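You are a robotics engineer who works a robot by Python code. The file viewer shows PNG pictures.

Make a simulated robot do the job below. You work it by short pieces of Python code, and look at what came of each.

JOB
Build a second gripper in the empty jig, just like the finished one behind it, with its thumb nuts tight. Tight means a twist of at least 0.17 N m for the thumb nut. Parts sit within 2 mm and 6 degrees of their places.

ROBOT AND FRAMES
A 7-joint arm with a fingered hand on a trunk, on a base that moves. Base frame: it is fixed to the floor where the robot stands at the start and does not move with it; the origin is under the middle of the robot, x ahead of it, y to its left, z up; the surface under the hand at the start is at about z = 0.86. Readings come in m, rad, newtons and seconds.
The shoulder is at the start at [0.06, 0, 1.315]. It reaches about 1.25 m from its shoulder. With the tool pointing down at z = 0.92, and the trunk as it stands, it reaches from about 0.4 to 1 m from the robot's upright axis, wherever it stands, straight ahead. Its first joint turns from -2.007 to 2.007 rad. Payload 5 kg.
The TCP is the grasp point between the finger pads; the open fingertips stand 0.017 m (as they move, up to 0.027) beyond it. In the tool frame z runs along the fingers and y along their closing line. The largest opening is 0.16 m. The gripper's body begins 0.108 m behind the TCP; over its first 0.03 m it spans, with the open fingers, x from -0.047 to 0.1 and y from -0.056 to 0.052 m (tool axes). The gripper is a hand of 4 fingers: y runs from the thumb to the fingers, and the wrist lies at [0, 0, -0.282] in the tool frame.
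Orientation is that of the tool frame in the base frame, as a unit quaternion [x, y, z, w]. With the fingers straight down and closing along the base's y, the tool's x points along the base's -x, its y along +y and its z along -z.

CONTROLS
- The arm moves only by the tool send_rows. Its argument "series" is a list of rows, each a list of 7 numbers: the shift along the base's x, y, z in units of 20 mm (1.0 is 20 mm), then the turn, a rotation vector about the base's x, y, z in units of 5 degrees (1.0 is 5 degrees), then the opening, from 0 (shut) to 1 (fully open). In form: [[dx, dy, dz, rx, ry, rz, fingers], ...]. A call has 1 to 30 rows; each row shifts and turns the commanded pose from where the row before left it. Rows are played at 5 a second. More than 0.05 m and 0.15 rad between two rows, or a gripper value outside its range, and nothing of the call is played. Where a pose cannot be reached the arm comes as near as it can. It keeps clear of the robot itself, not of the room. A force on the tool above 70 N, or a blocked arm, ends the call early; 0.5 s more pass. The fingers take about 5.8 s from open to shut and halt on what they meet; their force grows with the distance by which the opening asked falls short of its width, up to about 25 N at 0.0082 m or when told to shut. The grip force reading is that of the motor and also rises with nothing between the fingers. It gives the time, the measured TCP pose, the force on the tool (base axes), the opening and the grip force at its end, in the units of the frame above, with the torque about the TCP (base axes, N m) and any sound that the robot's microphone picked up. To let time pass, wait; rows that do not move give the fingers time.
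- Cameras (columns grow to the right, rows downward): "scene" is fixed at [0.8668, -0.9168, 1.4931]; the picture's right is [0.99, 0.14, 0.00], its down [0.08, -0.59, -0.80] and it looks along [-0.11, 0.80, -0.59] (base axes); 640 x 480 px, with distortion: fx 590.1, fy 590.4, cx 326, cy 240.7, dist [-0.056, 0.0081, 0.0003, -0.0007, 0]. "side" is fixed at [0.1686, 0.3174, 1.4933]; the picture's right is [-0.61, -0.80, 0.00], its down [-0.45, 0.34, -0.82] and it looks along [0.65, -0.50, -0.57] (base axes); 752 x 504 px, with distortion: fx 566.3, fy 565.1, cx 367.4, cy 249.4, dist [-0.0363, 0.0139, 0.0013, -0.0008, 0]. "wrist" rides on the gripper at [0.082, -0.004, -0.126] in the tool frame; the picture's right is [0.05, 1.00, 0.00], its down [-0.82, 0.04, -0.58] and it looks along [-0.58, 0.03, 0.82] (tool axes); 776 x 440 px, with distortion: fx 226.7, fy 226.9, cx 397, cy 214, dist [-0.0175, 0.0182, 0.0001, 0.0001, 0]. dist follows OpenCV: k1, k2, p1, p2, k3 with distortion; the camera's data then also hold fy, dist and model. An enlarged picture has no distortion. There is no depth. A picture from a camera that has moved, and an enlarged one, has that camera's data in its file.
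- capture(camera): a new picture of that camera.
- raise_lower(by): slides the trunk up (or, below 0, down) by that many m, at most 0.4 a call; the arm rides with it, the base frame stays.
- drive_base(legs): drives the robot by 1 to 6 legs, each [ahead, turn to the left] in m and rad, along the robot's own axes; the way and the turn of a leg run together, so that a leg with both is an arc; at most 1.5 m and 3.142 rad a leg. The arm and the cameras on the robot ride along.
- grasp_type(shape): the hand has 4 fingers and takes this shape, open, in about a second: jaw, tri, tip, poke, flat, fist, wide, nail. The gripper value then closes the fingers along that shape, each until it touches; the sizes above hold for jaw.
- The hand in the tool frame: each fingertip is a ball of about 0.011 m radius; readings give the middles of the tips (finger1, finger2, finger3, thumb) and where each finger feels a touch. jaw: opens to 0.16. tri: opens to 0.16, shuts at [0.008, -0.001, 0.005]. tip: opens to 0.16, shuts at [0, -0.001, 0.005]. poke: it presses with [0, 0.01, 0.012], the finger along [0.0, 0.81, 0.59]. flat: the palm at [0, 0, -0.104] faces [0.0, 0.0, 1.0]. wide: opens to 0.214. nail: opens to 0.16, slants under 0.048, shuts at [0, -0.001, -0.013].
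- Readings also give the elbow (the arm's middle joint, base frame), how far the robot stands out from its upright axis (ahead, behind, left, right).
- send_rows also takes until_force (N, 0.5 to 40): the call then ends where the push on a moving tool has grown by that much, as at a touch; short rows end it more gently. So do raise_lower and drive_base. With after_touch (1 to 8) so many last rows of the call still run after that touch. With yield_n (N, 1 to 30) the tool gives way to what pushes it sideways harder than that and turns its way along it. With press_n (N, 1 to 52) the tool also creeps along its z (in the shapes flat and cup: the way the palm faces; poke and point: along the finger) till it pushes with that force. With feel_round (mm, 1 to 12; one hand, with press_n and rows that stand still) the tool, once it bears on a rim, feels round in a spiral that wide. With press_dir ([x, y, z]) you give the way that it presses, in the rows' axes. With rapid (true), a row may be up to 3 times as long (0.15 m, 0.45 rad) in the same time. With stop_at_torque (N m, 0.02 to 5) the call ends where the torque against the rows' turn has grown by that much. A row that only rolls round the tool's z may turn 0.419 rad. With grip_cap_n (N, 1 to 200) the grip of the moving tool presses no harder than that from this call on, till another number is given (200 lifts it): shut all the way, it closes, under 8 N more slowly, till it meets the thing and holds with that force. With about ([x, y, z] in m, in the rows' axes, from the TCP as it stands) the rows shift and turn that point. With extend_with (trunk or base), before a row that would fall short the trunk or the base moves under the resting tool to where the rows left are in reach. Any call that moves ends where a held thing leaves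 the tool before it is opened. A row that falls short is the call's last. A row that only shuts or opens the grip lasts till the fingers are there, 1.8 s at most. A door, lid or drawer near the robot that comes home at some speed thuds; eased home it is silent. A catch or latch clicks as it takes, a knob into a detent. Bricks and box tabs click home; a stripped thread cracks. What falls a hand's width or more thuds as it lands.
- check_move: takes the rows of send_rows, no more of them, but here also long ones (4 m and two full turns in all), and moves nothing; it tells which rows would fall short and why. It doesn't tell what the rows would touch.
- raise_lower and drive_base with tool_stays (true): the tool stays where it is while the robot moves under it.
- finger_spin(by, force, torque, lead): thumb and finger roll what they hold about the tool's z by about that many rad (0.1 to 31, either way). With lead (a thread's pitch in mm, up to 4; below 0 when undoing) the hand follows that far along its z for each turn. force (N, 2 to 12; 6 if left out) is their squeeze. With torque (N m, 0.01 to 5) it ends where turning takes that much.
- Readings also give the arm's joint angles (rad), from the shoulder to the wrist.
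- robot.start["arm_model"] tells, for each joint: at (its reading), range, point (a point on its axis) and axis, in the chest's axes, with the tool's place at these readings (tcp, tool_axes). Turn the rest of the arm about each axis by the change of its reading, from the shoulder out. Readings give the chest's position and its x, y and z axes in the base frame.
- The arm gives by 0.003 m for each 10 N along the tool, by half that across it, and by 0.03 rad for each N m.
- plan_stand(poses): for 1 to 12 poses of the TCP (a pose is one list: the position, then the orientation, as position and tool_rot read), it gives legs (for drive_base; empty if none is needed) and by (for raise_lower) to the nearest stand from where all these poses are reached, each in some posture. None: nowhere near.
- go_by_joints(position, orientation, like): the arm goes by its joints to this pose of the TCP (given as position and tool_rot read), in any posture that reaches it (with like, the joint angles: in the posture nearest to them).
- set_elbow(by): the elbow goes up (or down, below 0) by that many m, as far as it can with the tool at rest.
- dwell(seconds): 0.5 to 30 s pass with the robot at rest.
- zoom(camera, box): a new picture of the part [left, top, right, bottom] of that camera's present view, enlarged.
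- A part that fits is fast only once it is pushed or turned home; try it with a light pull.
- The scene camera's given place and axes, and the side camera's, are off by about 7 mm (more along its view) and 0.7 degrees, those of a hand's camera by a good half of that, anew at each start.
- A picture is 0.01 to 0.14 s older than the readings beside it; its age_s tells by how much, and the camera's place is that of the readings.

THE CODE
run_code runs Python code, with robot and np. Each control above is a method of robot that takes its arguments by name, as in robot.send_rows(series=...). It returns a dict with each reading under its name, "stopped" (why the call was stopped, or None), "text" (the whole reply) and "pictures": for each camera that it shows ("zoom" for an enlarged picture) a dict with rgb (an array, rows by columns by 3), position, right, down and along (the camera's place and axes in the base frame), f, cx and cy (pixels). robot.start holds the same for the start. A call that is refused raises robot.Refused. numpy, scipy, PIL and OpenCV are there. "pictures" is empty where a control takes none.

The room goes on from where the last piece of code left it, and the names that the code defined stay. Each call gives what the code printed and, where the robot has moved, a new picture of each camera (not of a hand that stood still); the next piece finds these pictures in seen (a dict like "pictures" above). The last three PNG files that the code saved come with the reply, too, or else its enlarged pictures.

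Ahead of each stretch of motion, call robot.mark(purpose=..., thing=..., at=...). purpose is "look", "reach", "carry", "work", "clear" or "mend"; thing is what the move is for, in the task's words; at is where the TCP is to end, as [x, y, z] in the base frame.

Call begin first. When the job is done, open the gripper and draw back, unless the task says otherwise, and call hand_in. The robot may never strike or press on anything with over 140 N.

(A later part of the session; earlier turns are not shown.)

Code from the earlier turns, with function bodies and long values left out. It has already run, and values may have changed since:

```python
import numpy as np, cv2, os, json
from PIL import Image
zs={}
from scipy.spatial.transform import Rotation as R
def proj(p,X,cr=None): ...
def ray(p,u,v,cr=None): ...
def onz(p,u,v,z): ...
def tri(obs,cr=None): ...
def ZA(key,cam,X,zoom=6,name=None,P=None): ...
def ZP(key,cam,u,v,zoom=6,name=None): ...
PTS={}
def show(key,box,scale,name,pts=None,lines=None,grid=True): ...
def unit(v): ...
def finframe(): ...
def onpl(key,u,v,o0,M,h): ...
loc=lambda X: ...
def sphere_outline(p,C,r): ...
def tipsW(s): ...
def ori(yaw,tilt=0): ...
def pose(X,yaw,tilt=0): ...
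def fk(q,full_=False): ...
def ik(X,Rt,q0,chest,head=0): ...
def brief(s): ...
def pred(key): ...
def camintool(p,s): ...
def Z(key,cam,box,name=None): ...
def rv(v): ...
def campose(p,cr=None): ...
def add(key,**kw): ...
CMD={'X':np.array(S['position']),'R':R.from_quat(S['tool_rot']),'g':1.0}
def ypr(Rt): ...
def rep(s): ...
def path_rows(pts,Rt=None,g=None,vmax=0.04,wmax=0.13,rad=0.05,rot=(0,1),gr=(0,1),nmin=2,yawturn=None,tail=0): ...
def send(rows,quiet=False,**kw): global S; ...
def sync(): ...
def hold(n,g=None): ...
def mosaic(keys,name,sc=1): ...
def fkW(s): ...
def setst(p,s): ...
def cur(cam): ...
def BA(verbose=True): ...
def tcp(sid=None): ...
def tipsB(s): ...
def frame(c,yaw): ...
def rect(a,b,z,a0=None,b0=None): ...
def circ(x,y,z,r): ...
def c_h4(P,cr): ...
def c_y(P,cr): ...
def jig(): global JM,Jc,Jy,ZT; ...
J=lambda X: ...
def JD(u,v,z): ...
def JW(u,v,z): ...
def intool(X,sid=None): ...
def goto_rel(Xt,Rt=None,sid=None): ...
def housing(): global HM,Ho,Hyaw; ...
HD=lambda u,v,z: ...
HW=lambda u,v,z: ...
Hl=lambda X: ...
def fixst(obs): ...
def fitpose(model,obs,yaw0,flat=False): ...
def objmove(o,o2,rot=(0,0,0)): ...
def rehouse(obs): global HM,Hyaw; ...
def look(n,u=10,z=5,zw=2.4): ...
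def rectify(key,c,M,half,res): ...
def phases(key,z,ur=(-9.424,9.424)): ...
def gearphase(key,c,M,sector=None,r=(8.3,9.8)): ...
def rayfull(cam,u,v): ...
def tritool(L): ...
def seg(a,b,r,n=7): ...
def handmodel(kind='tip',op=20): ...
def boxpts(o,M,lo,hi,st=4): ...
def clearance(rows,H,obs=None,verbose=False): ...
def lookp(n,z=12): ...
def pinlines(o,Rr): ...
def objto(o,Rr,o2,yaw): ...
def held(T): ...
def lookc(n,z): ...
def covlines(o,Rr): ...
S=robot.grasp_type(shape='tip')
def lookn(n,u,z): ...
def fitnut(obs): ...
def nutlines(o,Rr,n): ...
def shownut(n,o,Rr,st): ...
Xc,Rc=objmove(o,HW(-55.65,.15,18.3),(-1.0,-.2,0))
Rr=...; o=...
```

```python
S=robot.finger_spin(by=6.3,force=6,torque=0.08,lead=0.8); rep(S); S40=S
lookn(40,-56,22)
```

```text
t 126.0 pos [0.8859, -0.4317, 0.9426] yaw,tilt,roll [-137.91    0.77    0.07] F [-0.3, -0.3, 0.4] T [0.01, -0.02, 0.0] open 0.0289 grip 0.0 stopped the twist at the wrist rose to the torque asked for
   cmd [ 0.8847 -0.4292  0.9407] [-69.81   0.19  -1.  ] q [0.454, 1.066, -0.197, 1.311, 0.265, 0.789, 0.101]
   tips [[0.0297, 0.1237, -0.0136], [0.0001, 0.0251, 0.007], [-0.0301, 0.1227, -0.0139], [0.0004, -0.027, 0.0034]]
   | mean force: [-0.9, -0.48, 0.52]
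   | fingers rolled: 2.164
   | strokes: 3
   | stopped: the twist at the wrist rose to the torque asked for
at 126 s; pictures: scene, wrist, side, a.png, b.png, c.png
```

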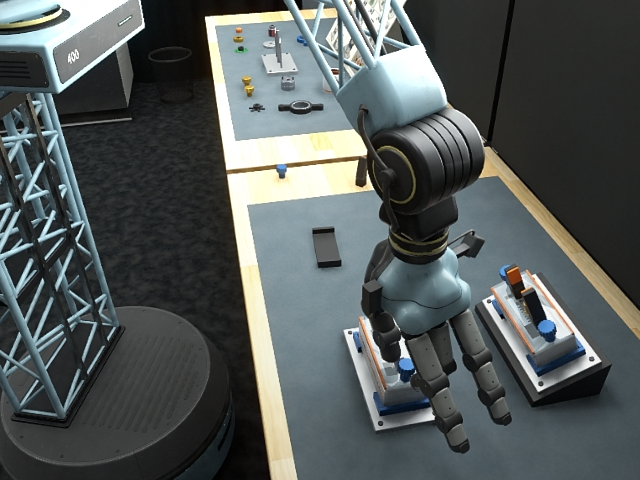

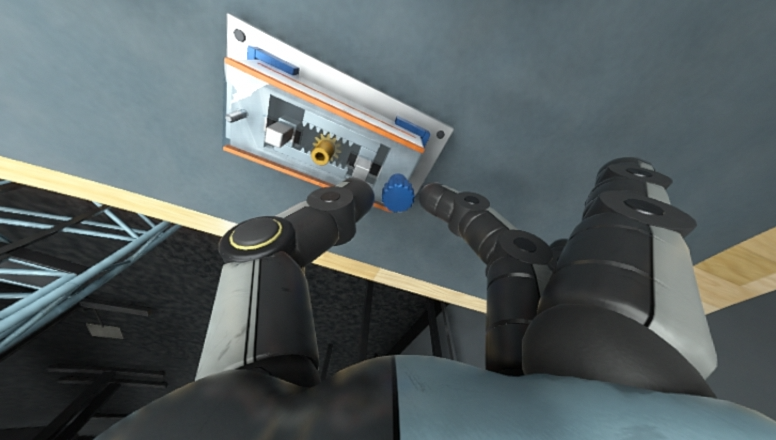

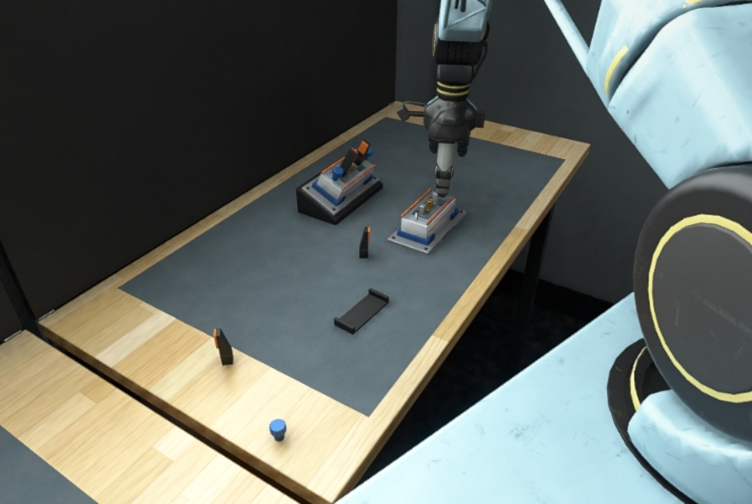

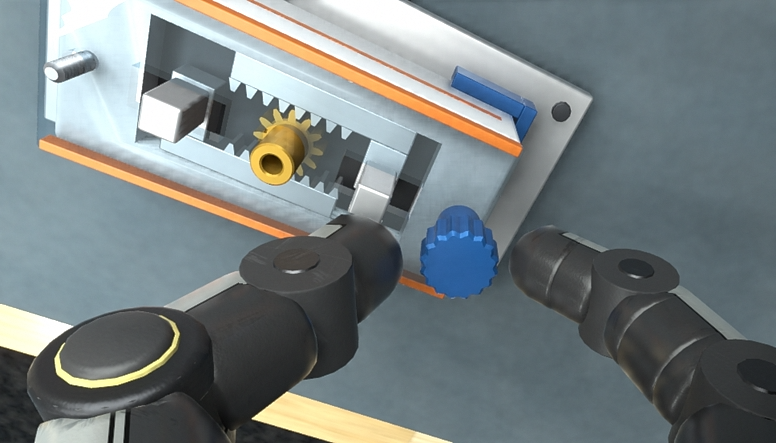

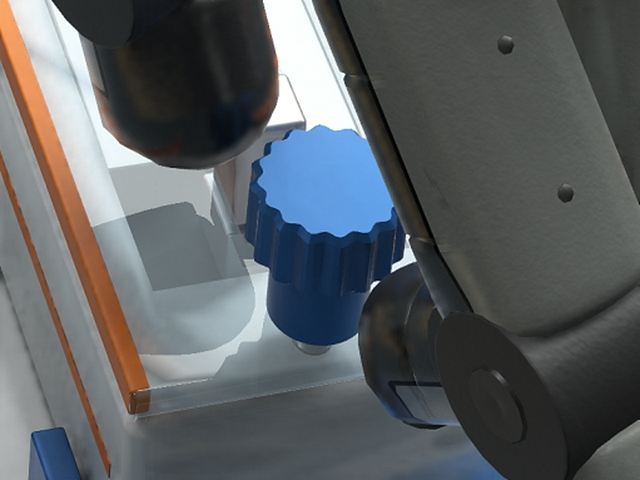

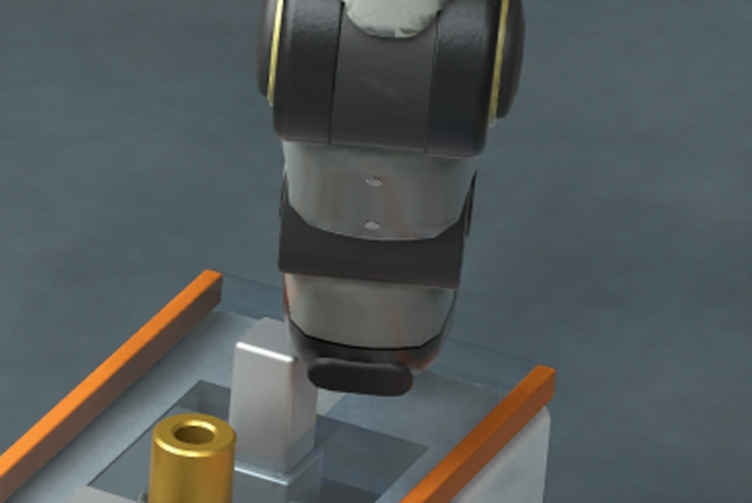

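```python
print(S['text'])
ZA('d40b','side',HW(0,0,5),10,'a'); ZA('w40b','wrist',HW(-42,0,15),7,'b'); ZA('s40b','scene',HW(0,0,5),5,'c')
```

```text
time: 126.0
position: [0.8859, -0.4317, 0.9426]
tool_rot: [0.933, 0.359, 0.006, -0.003]
wrist_force: [-0.3, -0.3, 0.4]
mean force: [-0.9, -0.48, 0.52]
wrist_torque: [0.01, -0.02, 0.0]
opening: 0.0289
finger_force: 0.0
shape: tip
fingertips: [[0.0297, 0.1237, -0.0136], [0.0001, 0.0251, 0.007], [-0.0301, 0.1227, -0.0139], [0.0004, -0.027, 0.0034]]
joint angles: [0.454, 1.066, -0.197, 1.311, 0.265, 0.789, 0.101]
elbow: [0.6095, -0.2077, 1.518]
trunk travel left (down, up): [-0.67, 0.32]
robot x, y, heading: [0.1427, -0.0011, -0.0]
stands out: [0.866, 0.31, 0.35, 0.564]
chest position: [0.1409, 0.0008, 1.316]
chest axes: [[1.0, 0.0029, -0.0001], [-0.0029, 1.0, 0.0001], [0.0001, -0.0001, 1.0]]
fingers rolled: 2.164
strokes: 3
stopped: the twist at the wrist rose to the torque asked for
at 126 s; pictures: a.png, b.png, c.png
```

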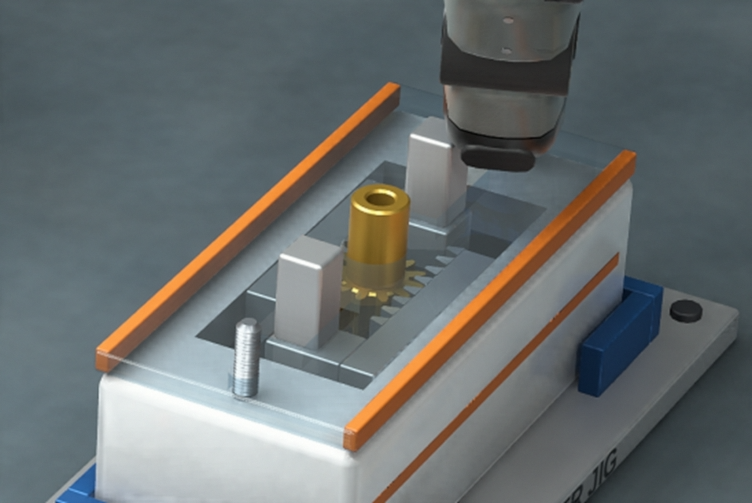

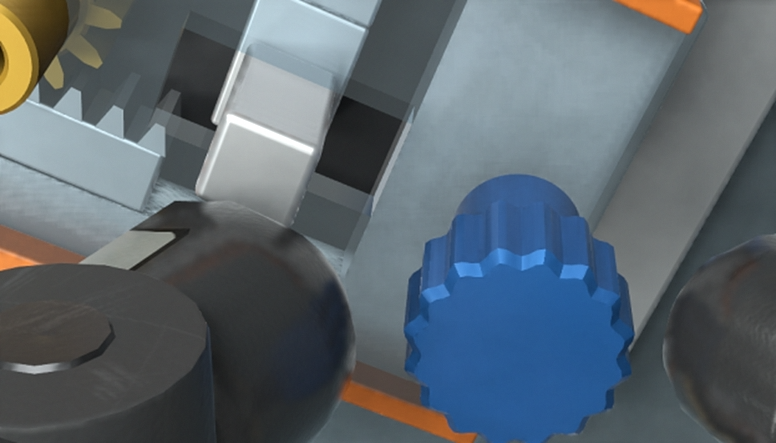

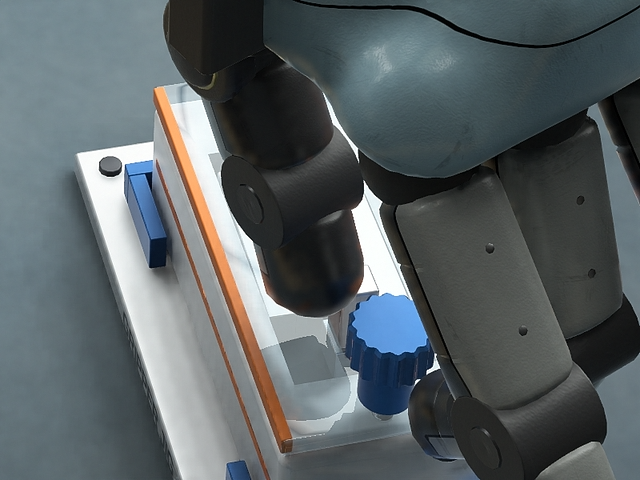

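```python
ZP('w40j','wrist',335,110,2.4,'a'); pred('w40j')
fixst({'w40':{'jb_fm':(562,111)}})
for n,o_ in {'studA':{'w40':(52,73),'d40b':(248,321.5)},'b':{'w40':(151,12),'d40b':(194,336)},'c':{'w40':(442,144),'d40b':(383,160)},'pinion':{'w40':(272,163.5),'d40b':(381,196)},'postA':{'w40':(160,118),'d40b':(309,251)},'postB':{'w40b':(258,169),'d40b':(438,128)},'nut':{'w40':(459,267),'w40b':(517,358),'s40':(329,179)}}.items(): X_,e=tri(o_); print(n,Hl(X_),np.round(e,2))
for n,o_ in {'studA':{'d34':(250.5,321.5)},'postA':{'d34':(313,254)},'postB':{'d34':(447,126)}}.items(): print(n,Hl(onz('d34',*o_['d34'],Ho[2]+(.01687 if n=='studA' else .01935))))
print(Hl(tcp()[0]),Hl(tipsB(S)[3]),Hl(tipsB(S)[1]))
```

```text
w40j {'jb_np': (147.6, 277.9), 'jb_fp': (159.5, 46.7), 'jb_nm': (555.8, 439.0), 'jb_fm': (642.8, 283.0), 'h5A': (73.5, 267.8), 'h5P': (345.4, 350.0), 'h5a': (177.2, 342.0), 'h5b': (190.4, 198.7), 'h5c': (524.5, 343.0), 'HA': (133.1, 244.6), 'HB': (538.6, 408.7), 'HP': (364.8, 320.8), 'Ha': (216.9, 313.5), 'Hb': (233.0, 185.1), 'Hc': (523.6, 314.8), 'Hd': (477.9, 415.9), 'NA': (133.1, 246.0), 'NB': (537.2, 411.4), 'NP': (364.2, 322.9), 'Na': (216.3, 314.7), 'Nb': (233.2, 187.0), 'Nc': (522.7, 317.6), 'Nd': (476.6, 418.0)}
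station [-0.31 -1.    0.34] [-0.01  0.   -0.01] res [0.1 0.3]
studA [55.81 -0.39 16.89] [0.24 0.24]
b [ 41.9  -19.48   0.04] [0.06 0.06]
c [-41.82 -19.79   0.16] [0.31 0.31]
pinion [-0.1  -0.45 17.72] [0.11 0.11]
postA [28.95 -1.3  19.16] [0.21 0.21]
postB [-28.09  -1.7   19.8 ] [0.03 0.03]
nut [-56.01  -0.8   34.13] [0.2  0.13 0.09]
studA [55.69 -0.18 16.87]
postA [30.01 -0.08 19.35]
postB [-30.53  -0.86  19.35]
[-56.71   0.99  33.17] [-31.53  10.76  29.84] [-79.87  -8.66  26.12]
at 126 s; pictures: a.png
```

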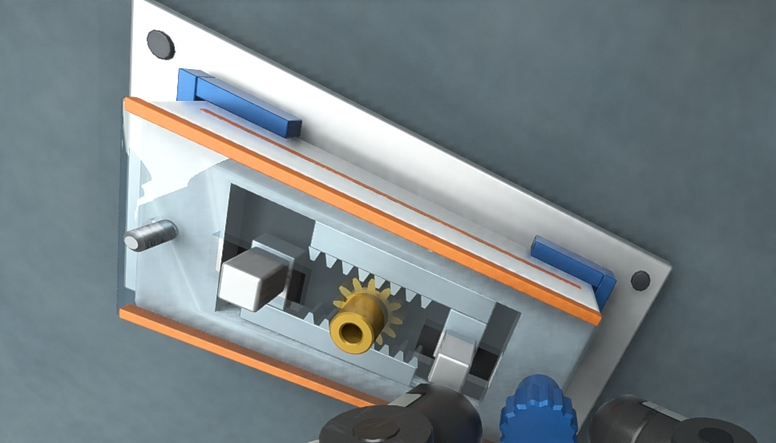

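```python
fixst({'w40j':{'jb_fm':(641.5,280.5),'jb_fp':(159.5,45.5)}})
rehouse({'w40j':dict(A=(132,243),b=(231.5,182),c=(522,313.5),a=(214.5,310.5)),'d40b':dict(A=(248,321.5),b=(194,336),c=(383,160))})
sync(); P,Rt=tcp(); print(Hl(P))
robot.mark(purpose='mend',thing='thumb nut',at=HW(-55.8,0,32.3).tolist())
Xc,Rc=goto_rel(HW(-55.8,0,32.5),ori(Hyaw-180+8))
rows=path_rows([CMD['X']+HD(0,0.5,1.0),Xc],Rc,wmax=.12,rad=.001,tail=1); 
send(rows); S41=S
lookn(41,-56,22); pred('w41')
```

```text
station [-0.09 -0.52  0.85] [-0.   -0.   -0.03] res [ 0.2  0.5 -0.1 -0.2]
u,v,z [ 0.27 -0.69  0.24] rot u,v [-0. -0.] yaw 0.28 sd [0.11 0.12 0.13 0.01 0.01 0.14] rms 0.58 max 1.2
housing in jig [ 0.21 -0.65 48.24] -0.052479130207714775
[-56.6    1.59  33.68]
t 129.1 pos [0.8878, -0.4317, 0.9428] yaw,tilt,roll [-61.44  -0.3   -0.18] F [3.1, -4.6, 0.7] T [-0.04, -0.04, -0.02] open 0.0165 grip 7.3 stopped None
   cmd [ 0.8871 -0.4304  0.9414] [-61.77  -0.07  -0.05] q [0.618, 1.061, 0.093, 1.304, -0.115, 0.778, -0.983]
   tips [[0.0298, 0.0993, 0.0031], [0.0001, 0.0187, 0.0058], [-0.0302, 0.0933, 0.0056], [0.0004, -0.0211, 0.0038]]
   | touch: [-, [0.001, 0.0111, 0.0061], -, [0.0022, -0.0105, 0.0038]]
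   | joints allow a turn about the tool's z of: [4.712, -2.443]
w41 {'jb_nm': (268.7, 255.8), 'jb_fm': (442.2, 285.6), 'h5B': (371.7, 325.9), 'h5P': (418.5, 94.3), 'h5c': (446.4, 263.5), 'h5d': (312.3, 240.1), 'HB': (371.2, 282.6), 'HP': (411.7, 74.4), 'Hc': (438.2, 229.4), 'Hd': (318.8, 207.5), 'NB': (371.3, 281.8), 'NP': (412.0, 73.2), 'Nc': (438.4, 228.6), 'Nd': (318.9, 206.6)}
at 129 s; pictures: scene, wrist, side, a.png, b.png, c.png
```

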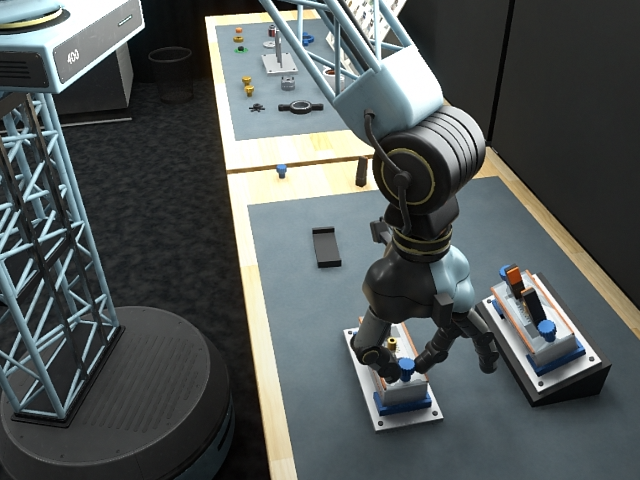

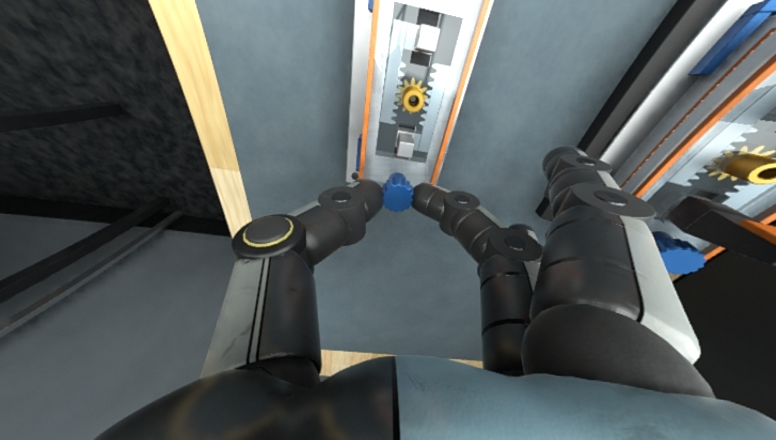

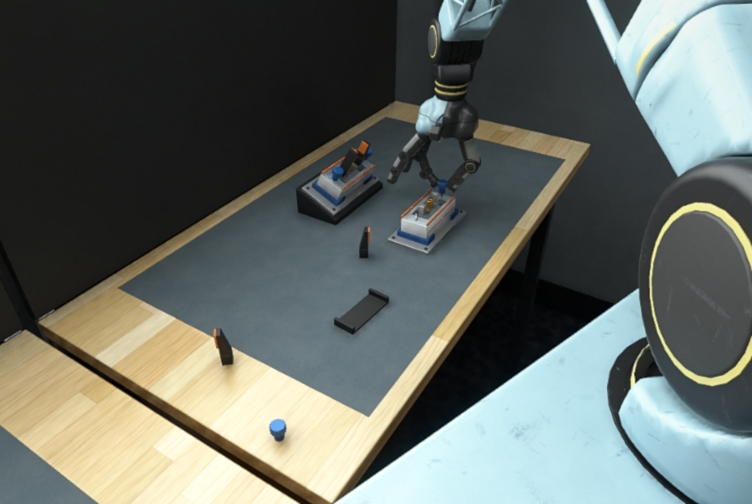

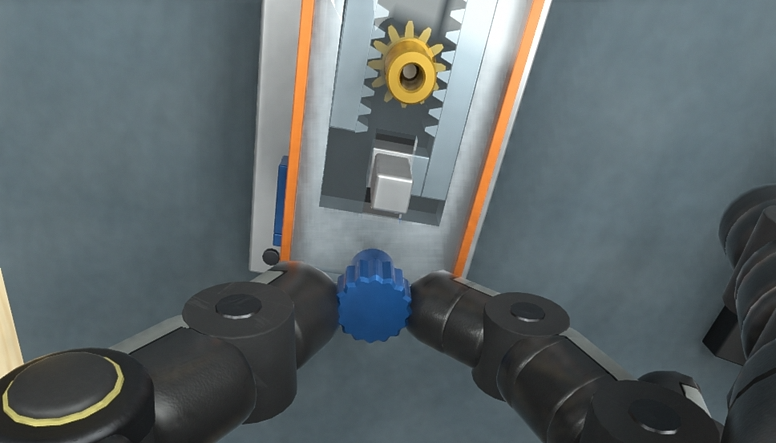

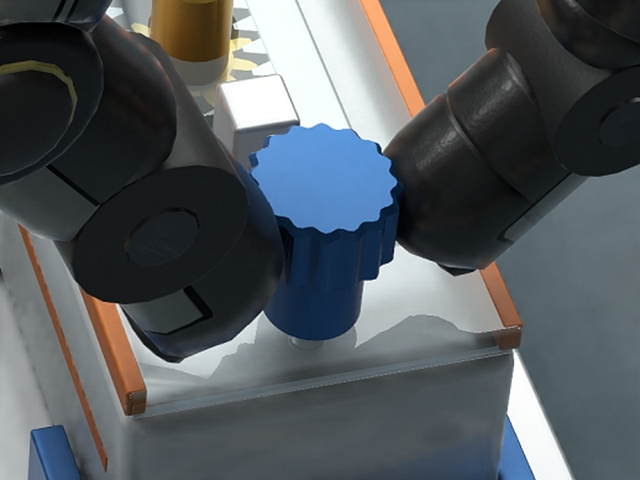

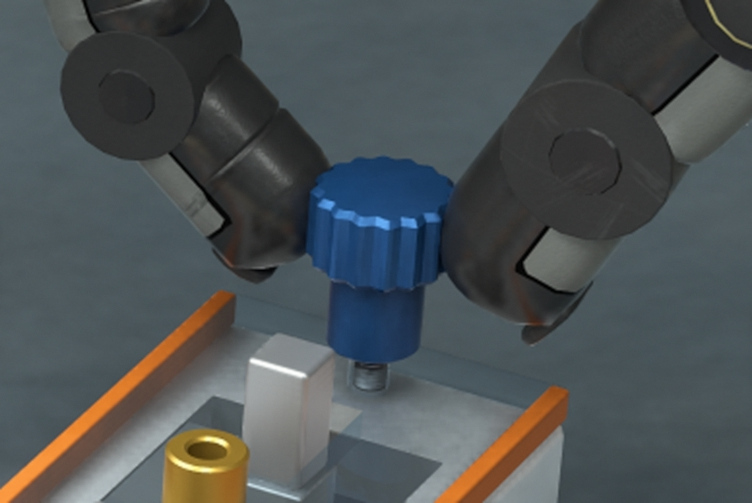

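```python
fixst({'w41':{'jb_nm':(271,257)}})
rehouse({'w41':dict(c=(438.5,227.5),d=(319,206),P=(411,72)),'d41':dict(c=(212,396))})
o,Rr=fitnut({'s41':dict(top=(324,177.5),bot=(310,304)),'d41':dict(top=(383,187),bot=(374.5,342.5)),'w41':dict(top=(373.5,312))})
print(Hl(tcp()[0]),intool(o),intool(o+Rr.apply([0,0,.0257])),np.array(S['wrist_force'])@HM)
```

```text
station [-0.88 -0.01 -0.07] [ 0.    0.01 -0.  ] res [-0.2 -0.1]
u,v,z [0.75 1.17 0.37] rot u,v [-0. -0.] yaw 0.87 sd [0.2  0.25 0.23 0.01 0.01 0.34] rms 0.81 max 1.6
housing in jig [ 0.96  0.51 48.24] 0.8147638847397047
top [-56.17  -0.27  33.94] [0.18 0.38 0.35] bot [-56.61  -0.04   8.02] [0.06 0.06] rot u,v [0.51 0.98]
[-58.07  -0.26  33.23] [ 0.0016 -0.0001  0.0252] [ 0.0019  0.0003 -0.0005] [-5.4062 -1.242   0.7002]
at 129 s; pictures: none, as the robot has not moved
```

```python
def sync(g=False):
    CMD['X']=np.array(S['position']); CMD['R']=R.from_quat(S['tool_rot'])
    if g: CMD['g']=S['opening']/.16
def spin(**kw):
    global S
    S=robot.finger_spin(**kw); sync(True); rep(S)
Xc,_=goto_rel(JW(-55.5,-.3,48.24+32.0))
send(hold(1,.026/.16),quiet=True); send(path_rows([Xc],nmin=2,tail=1))
robot.mark(purpose='work',thing='thumb nut',at=JW(-55.5,0,48.24+29).tolist())
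ZA('s42a','scene',JW(-56,0,70),9); ZA('d42a','side',JW(-56,0,70),14)
spin(by=1.0,force=6,lead=0.8); S42=S
def lookJ(n,u,z=70):
    ZA('w%d'%n,'wrist',JW(u+(22 if u<0 else 0),0,z),2.4,'a'); ZA('s%d'%n,'scene',JW(u,0,z),9,'b'); ZA('d%d'%n,'side',JW(u,0,z),14,'c')
lookJ(42,-56)
```

```text
t 131.8 pos [0.8858, -0.4303, 0.9404] yaw,tilt,roll [-62.01  -0.2   -0.12] F [0.2, 0.6, 0.4] T [0.04, -0.01, -0.01] open 0.0243 grip 0.0 stopped None
   cmd [ 0.8863 -0.429   0.9402] [-61.77  -0.07  -0.05] q [0.616, 1.059, 0.091, 1.316, -0.113, 0.77, -0.976]
   tips [[0.0296, 0.1242, -0.0141], [-0.0001, 0.0237, 0.0079], [-0.0301, 0.1222, -0.0132], [-0.0002, -0.026, 0.0044]]
   | joints allow a turn about the tool's z of: [4.712, -2.443]
t 137.4 pos [0.8871, -0.4296, 0.9383] yaw,tilt,roll [-119.07    0.04   -0.16] F [0.9, 0.8, 0.8] T [0.02, -0.01, -0.02] open 0.0248 grip 0.1 stopped None
   cmd [ 0.8871 -0.4296  0.9383] [-119.07    0.04   -0.16] q [0.487, 1.065, -0.129, 1.311, 0.164, 0.773, -0.159]
   tips [[0.0294, 0.1194, -0.0114], [0.0, 0.0236, 0.007], [-0.0297, 0.1193, -0.0097], [-0.0002, -0.026, 0.0044]]
   | mean force: [-0.03, -0.27, 0.43]
   | fingers rolled: 0.995
   | strokes: 1
at 137 s; pictures: scene, wrist, side, a.png, b.png, c.png
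```

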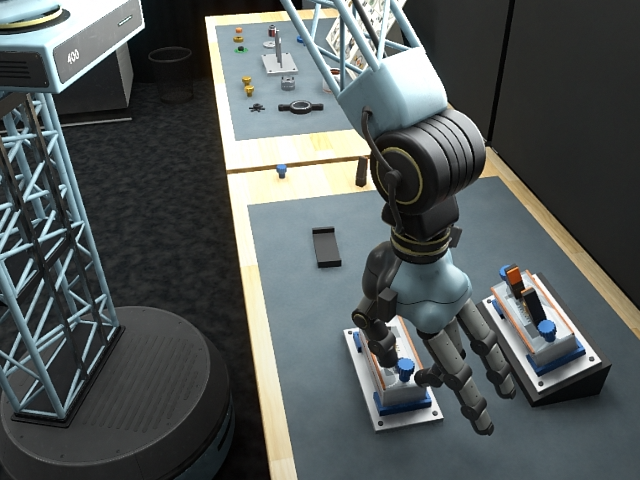

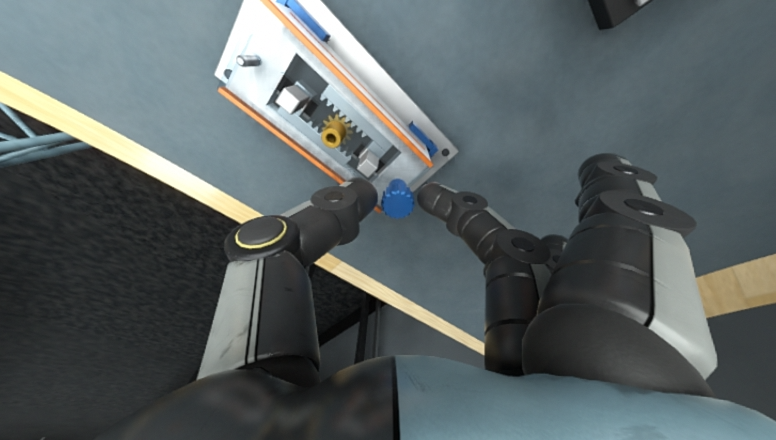

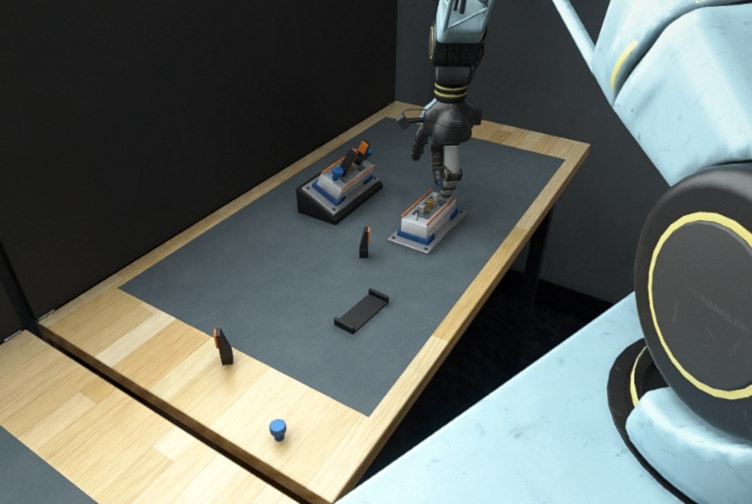

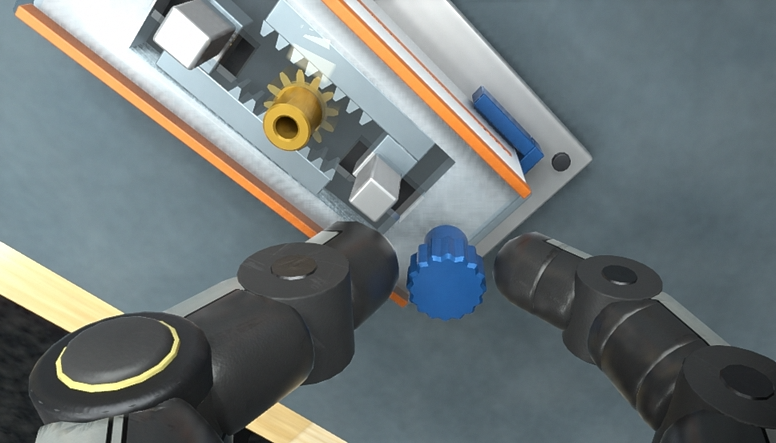

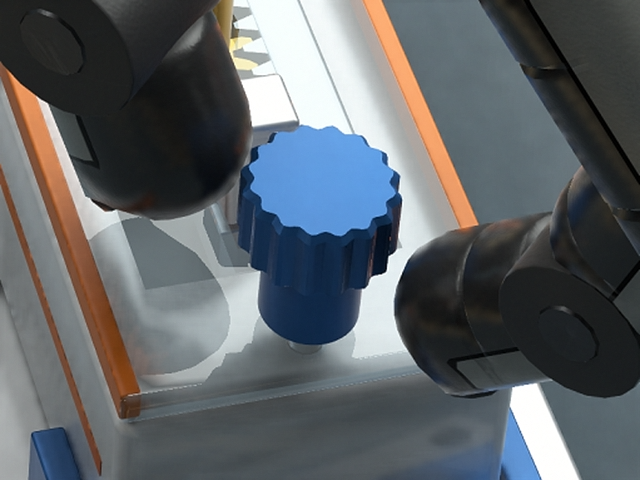

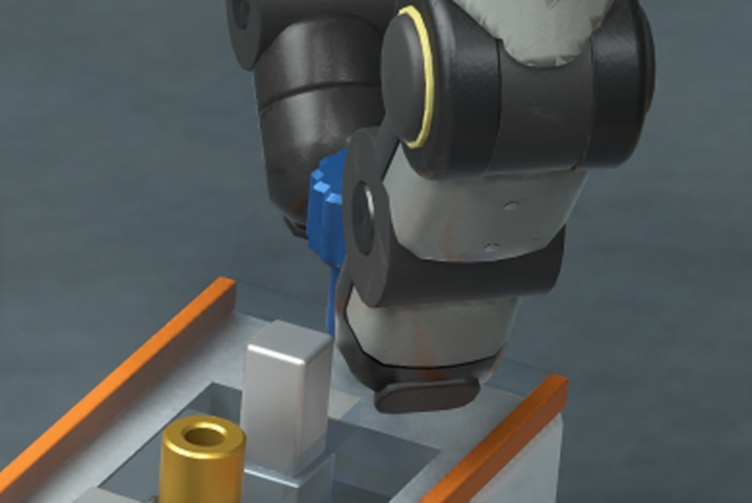

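```python
def nuttop(key,X,verbose=False):
    "centre of the nut's flat top: match a 16-lobed outline to the picture's edges"
    p=zs[key]; im=cv2.GaussianBlur(p['rgb'].astype(np.float32),(0,0),1.0); gx=cv2.Sobel(im,cv2.CV_32F,1,0); gy=cv2.Sobel(im,cv2.CV_32F,0,1); g=np.sqrt(np.sqrt((gx**2+gy**2).sum(2)))
    th=np.linspace(0,2*np.pi,320,endpoint=False); c0=proj(p,X); sc=np.linalg.norm(proj(p,X+campose(p)[1][:,0]*.001)-c0); best=[]
    def score(du,dv,ph,r0=9.75):
        r=r0+.42*np.clip(1.5*np.cos(16*(th-ph)),-1,1); uv=(proj(p,X+np.c_[r*np.cos(th),r*np.sin(th),0*th]/1000)+[du,dv]).astype(np.float32)
        return cv2.remap(g,uv[None,:,0],uv[None,:,1],cv2.INTER_LINEAR).mean()
    for ph in np.arange(0,22.5,2.5):
        for du in np.arange(-2,2.01,.2)*sc:
            for dv in np.arange(-2,2.01,.2)*sc: best.append((score(du,dv,np.radians(ph)),du,dv,np.radians(ph)))
    from scipy.optimize import minimize
    b=max(best); s=minimize(lambda x:-score(x[0],x[1],x[2]/50),[b[1],b[2],b[3]*50],method='Nelder-Mead',options=dict(initial_simplex=np.array([b[1],b[2],b[3]*50])+np.vstack([np.zeros(3),np.eye(3)*.7])))
    return tuple(np.round(c0+s.x[:2],1)),round(np.degrees(s.x[2]/50)%22.5,1),round(-s.fun,2)
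JL=lambda X:J(X)-[0,0,48.24]
X0=JW(-55.7,0,48.24+34)
for k in ['s38','d38','w38','s40','w40','s42a','d42a','s42','w42']: print(k,nuttop(k,X0))
fixst({'w42':{'jb_fm':(562.5,161.5)}}); ZP('w42j','wrist',335,100,2.2,'a'); pred('w42j')
for rr in ([[0,0,-.005,0,0,-4,CMD['g']]],[[0,0,0,0,0,4,CMD['g']]]):
    try: print(robot.check_move(series=rr)['text'])
    except robot.Refused as e: print('refused',e)
```

```text
s38 ((np.float64(325.6), np.float64(180.8)), np.float64(18.5), np.float64(18.24))
d38 ((np.float64(377.6), np.float64(171.7)), np.float64(18.0), np.float64(10.57))
w38 ((np.float64(390.5), np.float64(316.4)), np.float64(18.6), np.float64(10.49))
s40 ((np.float64(331.0), np.float64(179.7)), np.float64(9.5), np.float64(15.09))
w40 ((np.float64(458.2), np.float64(267.7)), np.float64(9.2), np.float64(11.76))
s42a ((np.float64(328.1), np.float64(176.0)), np.float64(4.5), np.float64(17.64))
d42a ((np.float64(378.6), np.float64(173.4)), np.float64(4.4), np.float64(10.52))
s42 ((np.float64(322.0), np.float64(179.2)), np.float64(16.8), np.float64(17.67))
w42 ((np.float64(445.9), np.float64(290.2)), np.float64(16.8), np.float64(11.28))
station [-0.17 -0.98  0.41] [-0.01 -0.   -0.01] res [0.1 0.3]
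w42j {'jb_np': (152.0, 164.3), 'jb_fm': (632.5, 337.0), 'h5A': (120.5, 139.9), 'h5P': (375.2, 317.0), 'h5a': (195.2, 250.3), 'h5b': (267.5, 115.7), 'h5c': (541.3, 363.5), 'HA': (179.7, 135.1), 'HB': (527.7, 423.3), 'HP': (390.7, 291.8), 'Ha': (235.8, 232.4), 'Hb': (302.1, 114.8), 'Hc': (537.3, 334.8), 'Hd': (462.2, 410.8), 'NA': (171.9, 138.9), 'NB': (524.7, 422.0), 'NP': (385.6, 292.3), 'Na': (230.6, 235.3), 'Nb': (294.1, 116.7), 'Nc': (533.3, 333.2), 'Nd': (459.6, 410.5)}
every row is in reach
fingertips at the last pose, as now bent (base frame): [[0.987, -0.5, 0.951], [0.902, -0.447, 0.933], [0.941, -0.539, 0.95], [0.869, -0.409, 0.936]]
every row is in reach
fingertips at the last pose, as now bent (base frame): [[1.009, -0.418, 0.951], [0.91, -0.433, 0.933], [0.999, -0.477, 0.95], [0.86, -0.425, 0.936]]
at 137 s; pictures: scene, wrist, side, a.png
```

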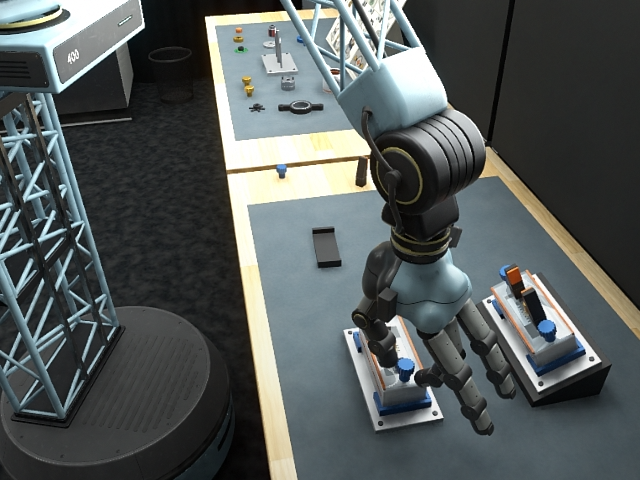

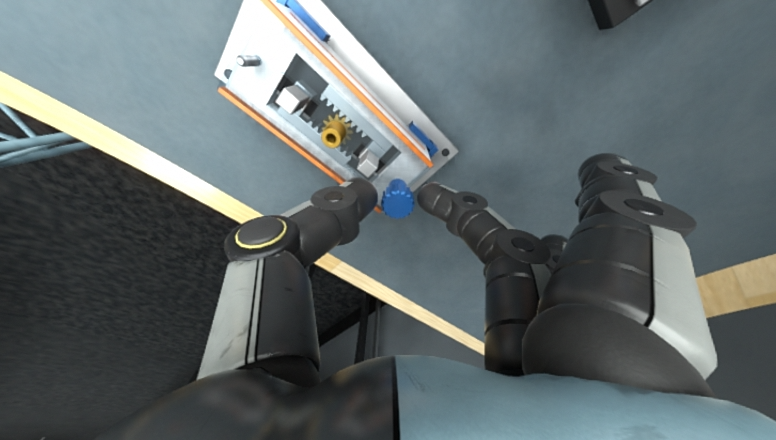

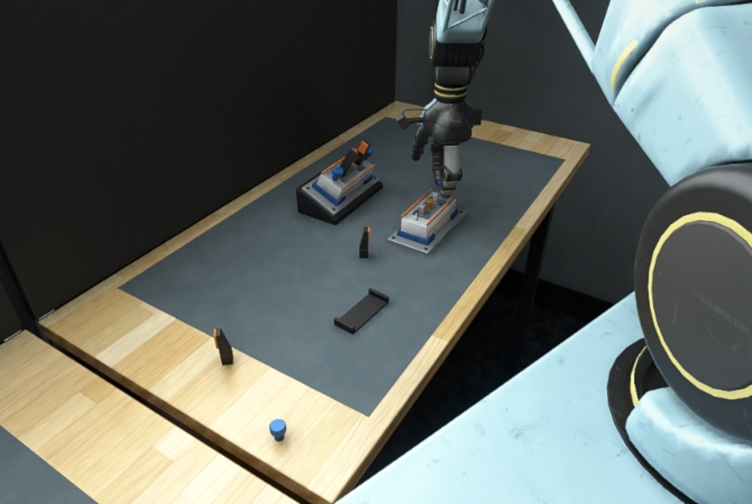

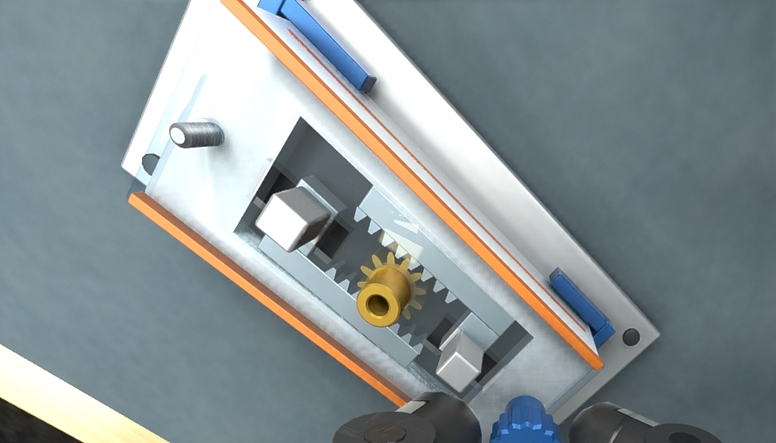

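```python
def nutpos(keys,X0):
    m={k:nuttop(k,X0) for k in keys}; X,e=tri({k:v[0] for k,v in m.items()}); print('nut',JL(X),np.round(e,2),{k:(float(v[1]),float(v[2])) for k,v in m.items()}); return X
fixst({'w42j':{'jb_fm':(631,338),'jb_np':(150.5,163.5)},'w42':{'jb_fm':(562.5,161.5)}})
nutpos(['s38','d38'],X0); nutpos(['s42a','d42a'],X0); Xn=nutpos(['s42','w42'],X0); print(intool(Xn),JL(tcp()[0]))
def turnrows(deg,n,d=(0,0,0),g=None):
    g=CMD['g'] if g is None else g; return [[*(np.array(d)/n/.02),0,0,deg/n/5,float(g)] for _ in range(n)]
GO,GC=.0265/.16,.014/.16
PSI0=Jy-180
d=JW(-55.7,0,48.24+33.6)-tcp()[0]; print(d)
rows=turnrows(PSI0+50-ypr(CMD['R'])[0],5,d,GO)+hold(1,GO); clearance(rows,handmodel('tip',26),['f2','finished'])
send(rows); S43=S; lookJ(43,-56); pred('w43')
```

```text
station [ 0.09 -1.16  0.11] [-0.01  0.    0.03] res [ 0.9 -0.8 -0.   0.4 -0.6  0.6]
nut [-56.21   0.11  34.17] [0.07 0.07] {'s38': (18.5, 18.24), 'd38': (18.0, 10.57)}
nut [-55.41  -0.48  34.09] [0.04 0.04] {'s42a': (4.5, 17.64), 'd42a': (4.4, 10.52)}
nut [-55.75   0.5   34.01] [0.03 0.03] {'s42': (16.8, 17.67), 'w42': (16.7, 11.21)}
[-0.001  -0.0001 -0.0042] [-55.16  -0.31  29.81]
[-0.0001 -0.0006  0.0038]
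f2 [166 165 143 107  76  76]
finished [40 30 30 30 41 53]
table [60 61 61 62 63 63]
t 139.0 pos [0.8845, -0.4296, 0.9436] yaw,tilt,roll [-19.45  -0.15   0.21] F [0.4, -0.6, -0.3] T [-0.01, -0.02, 0.0] open 0.0248 grip 0.1 stopped None
   cmd [ 0.887  -0.4302  0.9421] [-19.78   0.04  -0.16] q [0.716, 1.07, 0.262, 1.314, -0.323, 0.798, -1.587]
   tips [[0.0305, 0.1224, -0.0118], [0.0, 0.0236, 0.007], [-0.03, 0.1242, -0.0145], [-0.0002, -0.026, 0.0044]]
   | joints allow a turn about the tool's z of: [5.411, -1.745]
w43 {'jb_fp': (724.2, 28.0), 'jb_nm': (215.2, 148.1), 'pinion': (623.6, 323.4), 'jb_fm': (330.9, 279.1), 'h5A': (774.5, 20.4), 'h5B': (327.7, 297.2), 'h5P': (504.1, 161.9), 'h5b': (685.0, 114.2), 'h5c': (401.2, 284.7), 'h5d': (326.5, 191.3), 'HA': (712.7, 2.7), 'HB': (329.6, 254.5), 'HP': (485.1, 132.4), 'Hb': (643.9, 90.7), 'Hc': (395.2, 247.8), 'Hd': (327.9, 160.6), 'NB': (331.6, 251.9), 'NP': (486.4, 127.0), 'Nb': (646.4, 82.6), 'Nc': (397.5, 244.6), 'Nd': (328.8, 157.8)}
at 139 s; pictures: scene, wrist, side, a.png, b.png, c.png
```

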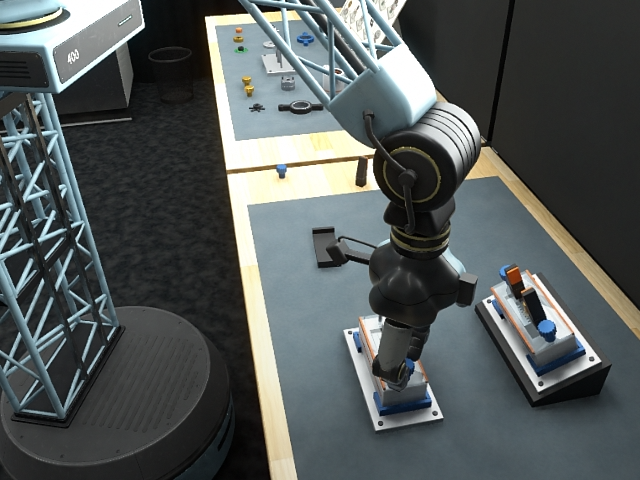

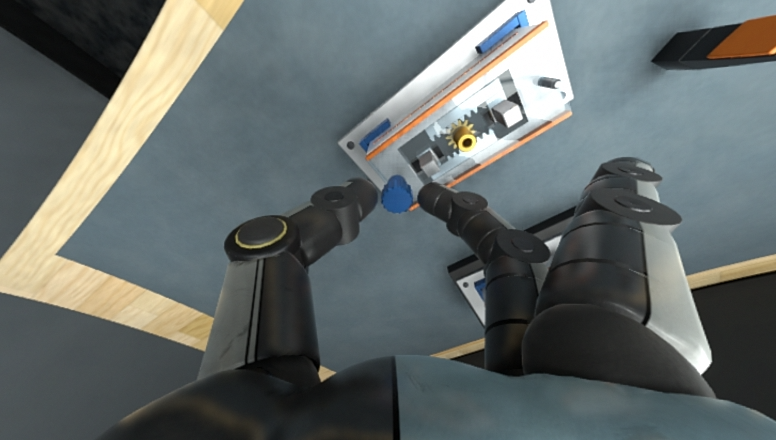

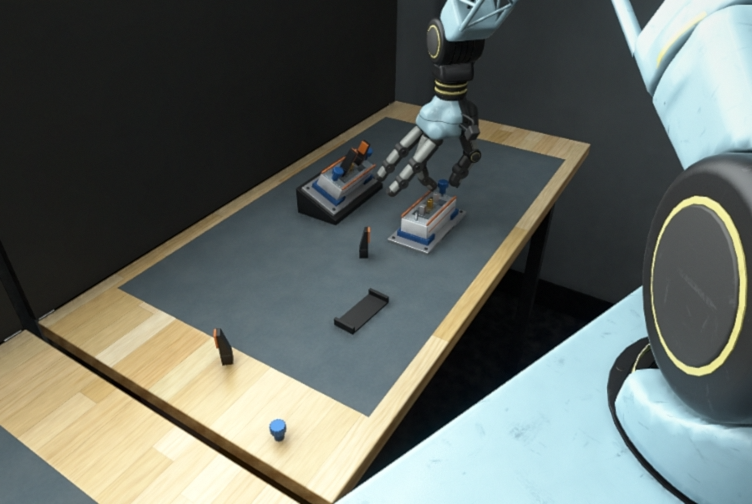

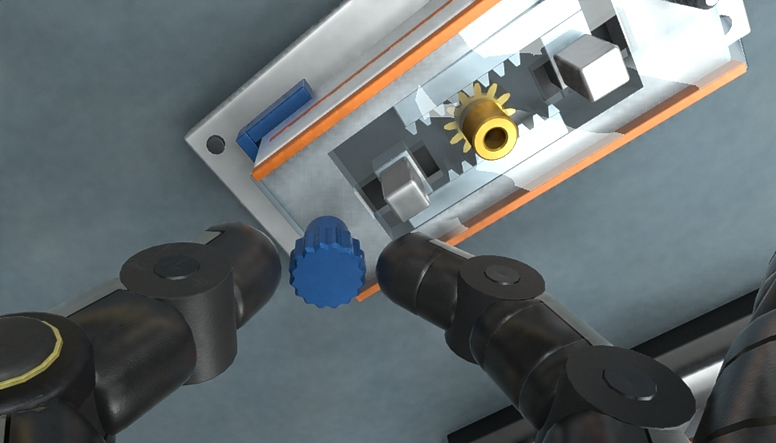

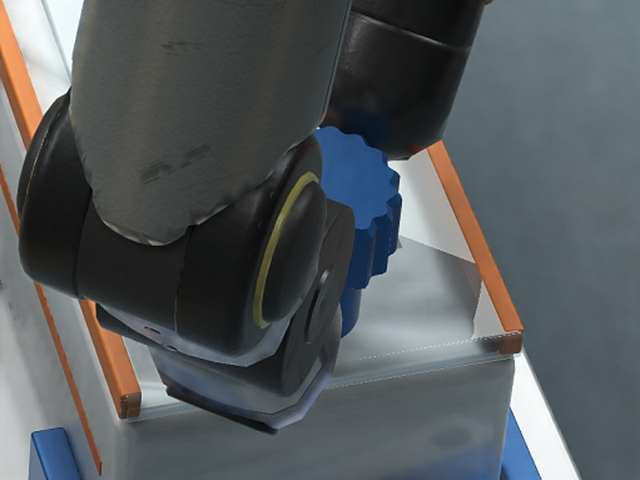

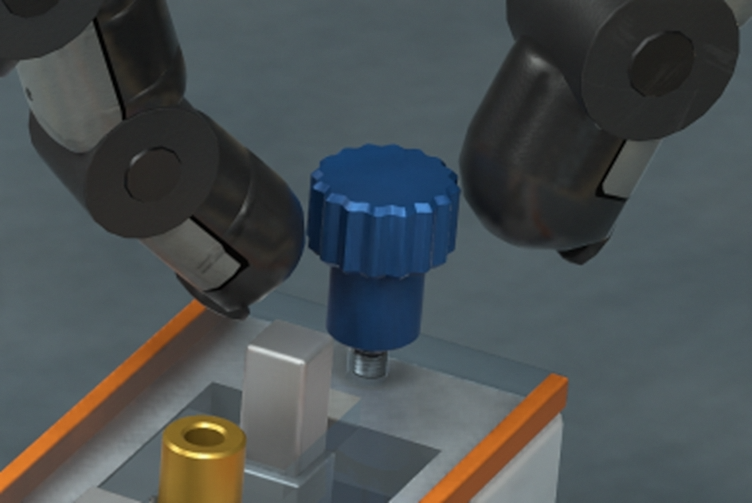

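```python
def bolt(key,n):
    p=zs[key]; u,v=proj(p,PTS[n]-[0,0,.0009]); sc=np.linalg.norm(proj(p,PTS[n]+campose(p)[1][:,0]*.001)-proj(p,PTS[n])); w=int(7*sc); H_,W_=p['rgb'].shape[:2]
    if not(w<u<W_-w and w<v<H_-w): return None
    l,t=int(u)-w,int(v)-w; c=p['rgb'][t:t+2*w+1,l:l+2*w+1].astype(float); g=c.mean(2); th=(np.percentile(g,8)+np.percentile(g,75))/2
    n_,lab,st,ce=cv2.connectedComponentsWithStats((g<th).astype(np.uint8)); i=lab[w,w]
    if i==0 or not(20*sc*sc<st[i,4]<60*sc*sc): return None
    return tuple(ce[i]+[l,t]+proj(p,PTS[n])-[u,v])
def autost(key,names):
    ob={n:bolt(key,n) for n in names}; ob={n:v for n,v in ob.items() if v is not None}
    if ob: fixst({key:ob})
    else: print('no bolts')
autost('w43',['jb_nm']); Xn=nutpos(['d43','w43'],X0); print(intool(Xn),JL(tcp()[0]))
```

```text
station [ 0.89 -0.23  0.3 ] [-0.   -0.01  0.  ] res [0.  0.3]
nut [-55.64   0.54  33.96] [0.08 0.08] {'d43': (16.0, 10.08), 'w43': (16.7, 10.35)}
[-0.0004 -0.0003  0.0008] [-55.1    0.68  34.72]
at 139 s; pictures: none, as the robot has not moved
```

```python
def short(tag): print(tag,'t',S['time'],'J',JL(S['position']),'yaw',round(ypr(R.from_quat(S['tool_rot']))[0]-PSI0,1),'F',np.round(np.array(S['wrist_force'])@JM,1),'T',S['wrist_torque'],'open',S['opening'],'grip',S['finger_force'],S['stopped'] or '',[l for l in S['text'].split('\n') if 'sound' in l or 'heard' in l])
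def stroke(deg=100,push=.0009,lim=.12,cap=8):
    send(hold(1,GC),quiet=True,grip_cap_n=cap); short('shut')
    send(turnrows(-deg,6,(0,0,-push)),quiet=True,stop_at_torque=lim); short('turn')
    return S['stopped']
def back(d=(0,0,0),to=50):
    send(hold(1,GO)+turnrows(PSI0+to-ypr(CMD['R'])[0],5,d,GO),quiet=True); short('back')
def seenut(u,Xe,bolts,cam='side'):
    ZA('wn','wrist',JW(u+(22 if u<0 else 10),0,70),2.4); ZA('dn',cam,JW(u,0,70),14 if cam=='side' else 9)
    autost('wn',bolts); X=nutpos(['dn','wn'],Xe); print('   in tool',np.round(intool(X)*1000,1)); return X
send(path_rows([CMD['X']+JD(-.4,-.3,-.8)],nmin=2),quiet=True)
for i in range(2):
    if stroke(): break
    back((0,0,.0007)); Xn=seenut(-56,Xn,['jb_nm'])
Image.fromarray(zs['dn']['rgb']).save('a.png')
```

```text
shut t 140.6 J [-54.9    0.6   34.37] yaw 50.0 F [ 0.2 -0.1  0.4] T [-0.02, 0.0, 0.0] open 0.0169 grip 7.8  []
turn t 142.3 J [-53.97  -0.06  32.57] yaw -50.7 F [-2.1  1.7  1.3] T [-0.03, -0.02, 0.02] open 0.0177 grip 8.0  []
back t 144.8 J [-53.99  -0.69  33.47] yaw 50.3 F [-0.5  0.3  0.2] T [-0.02, -0.02, -0.01] open 0.0257 grip 0.2  []
station [-0.71 -0.5  -0.04] [-0.    0.01 -0.  ] res [-0.2 -0.1]
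nut [-55.39   0.53  33.83] [0.21 0.21] {'dn': (6.6, 10.24), 'wn': (6.8, 10.19)}
   in tool [-0.2 -0.8 -0.9]
shut t 146.1 J [-54.18  -0.62  33.57] yaw 50.0 F [-0.2 -0.5 -0.2] T [-0.02, -0.03, 0.02] open 0.0186 grip 8.1  []
turn t 147.7 J [-56.45  -0.42  32.97] yaw -50.4 F [-2.  -0.4  1.1] T [-0.02, 0.0, 0.06] open 0.0196 grip 7.8  []
back t 150.2 J [-56.59  -0.8   33.47] yaw 50.5 F [-0.3  0.5 -0.2] T [0.01, 0.04, 0.05] open 0.0266 grip 0.1  []
station [-1.89 -0.52 -0.34] [-0.    0.02 -0.01] res [-0.3 -0.4]
nut [-55.48   0.7   33.62] [0.12 0.12] {'dn': (20.8, 10.0), 'wn': (21.5, 10.58)}
   in tool [ 0.4  0.6 -1.4]
at 150 s; pictures: scene, wrist, side, a.png
```

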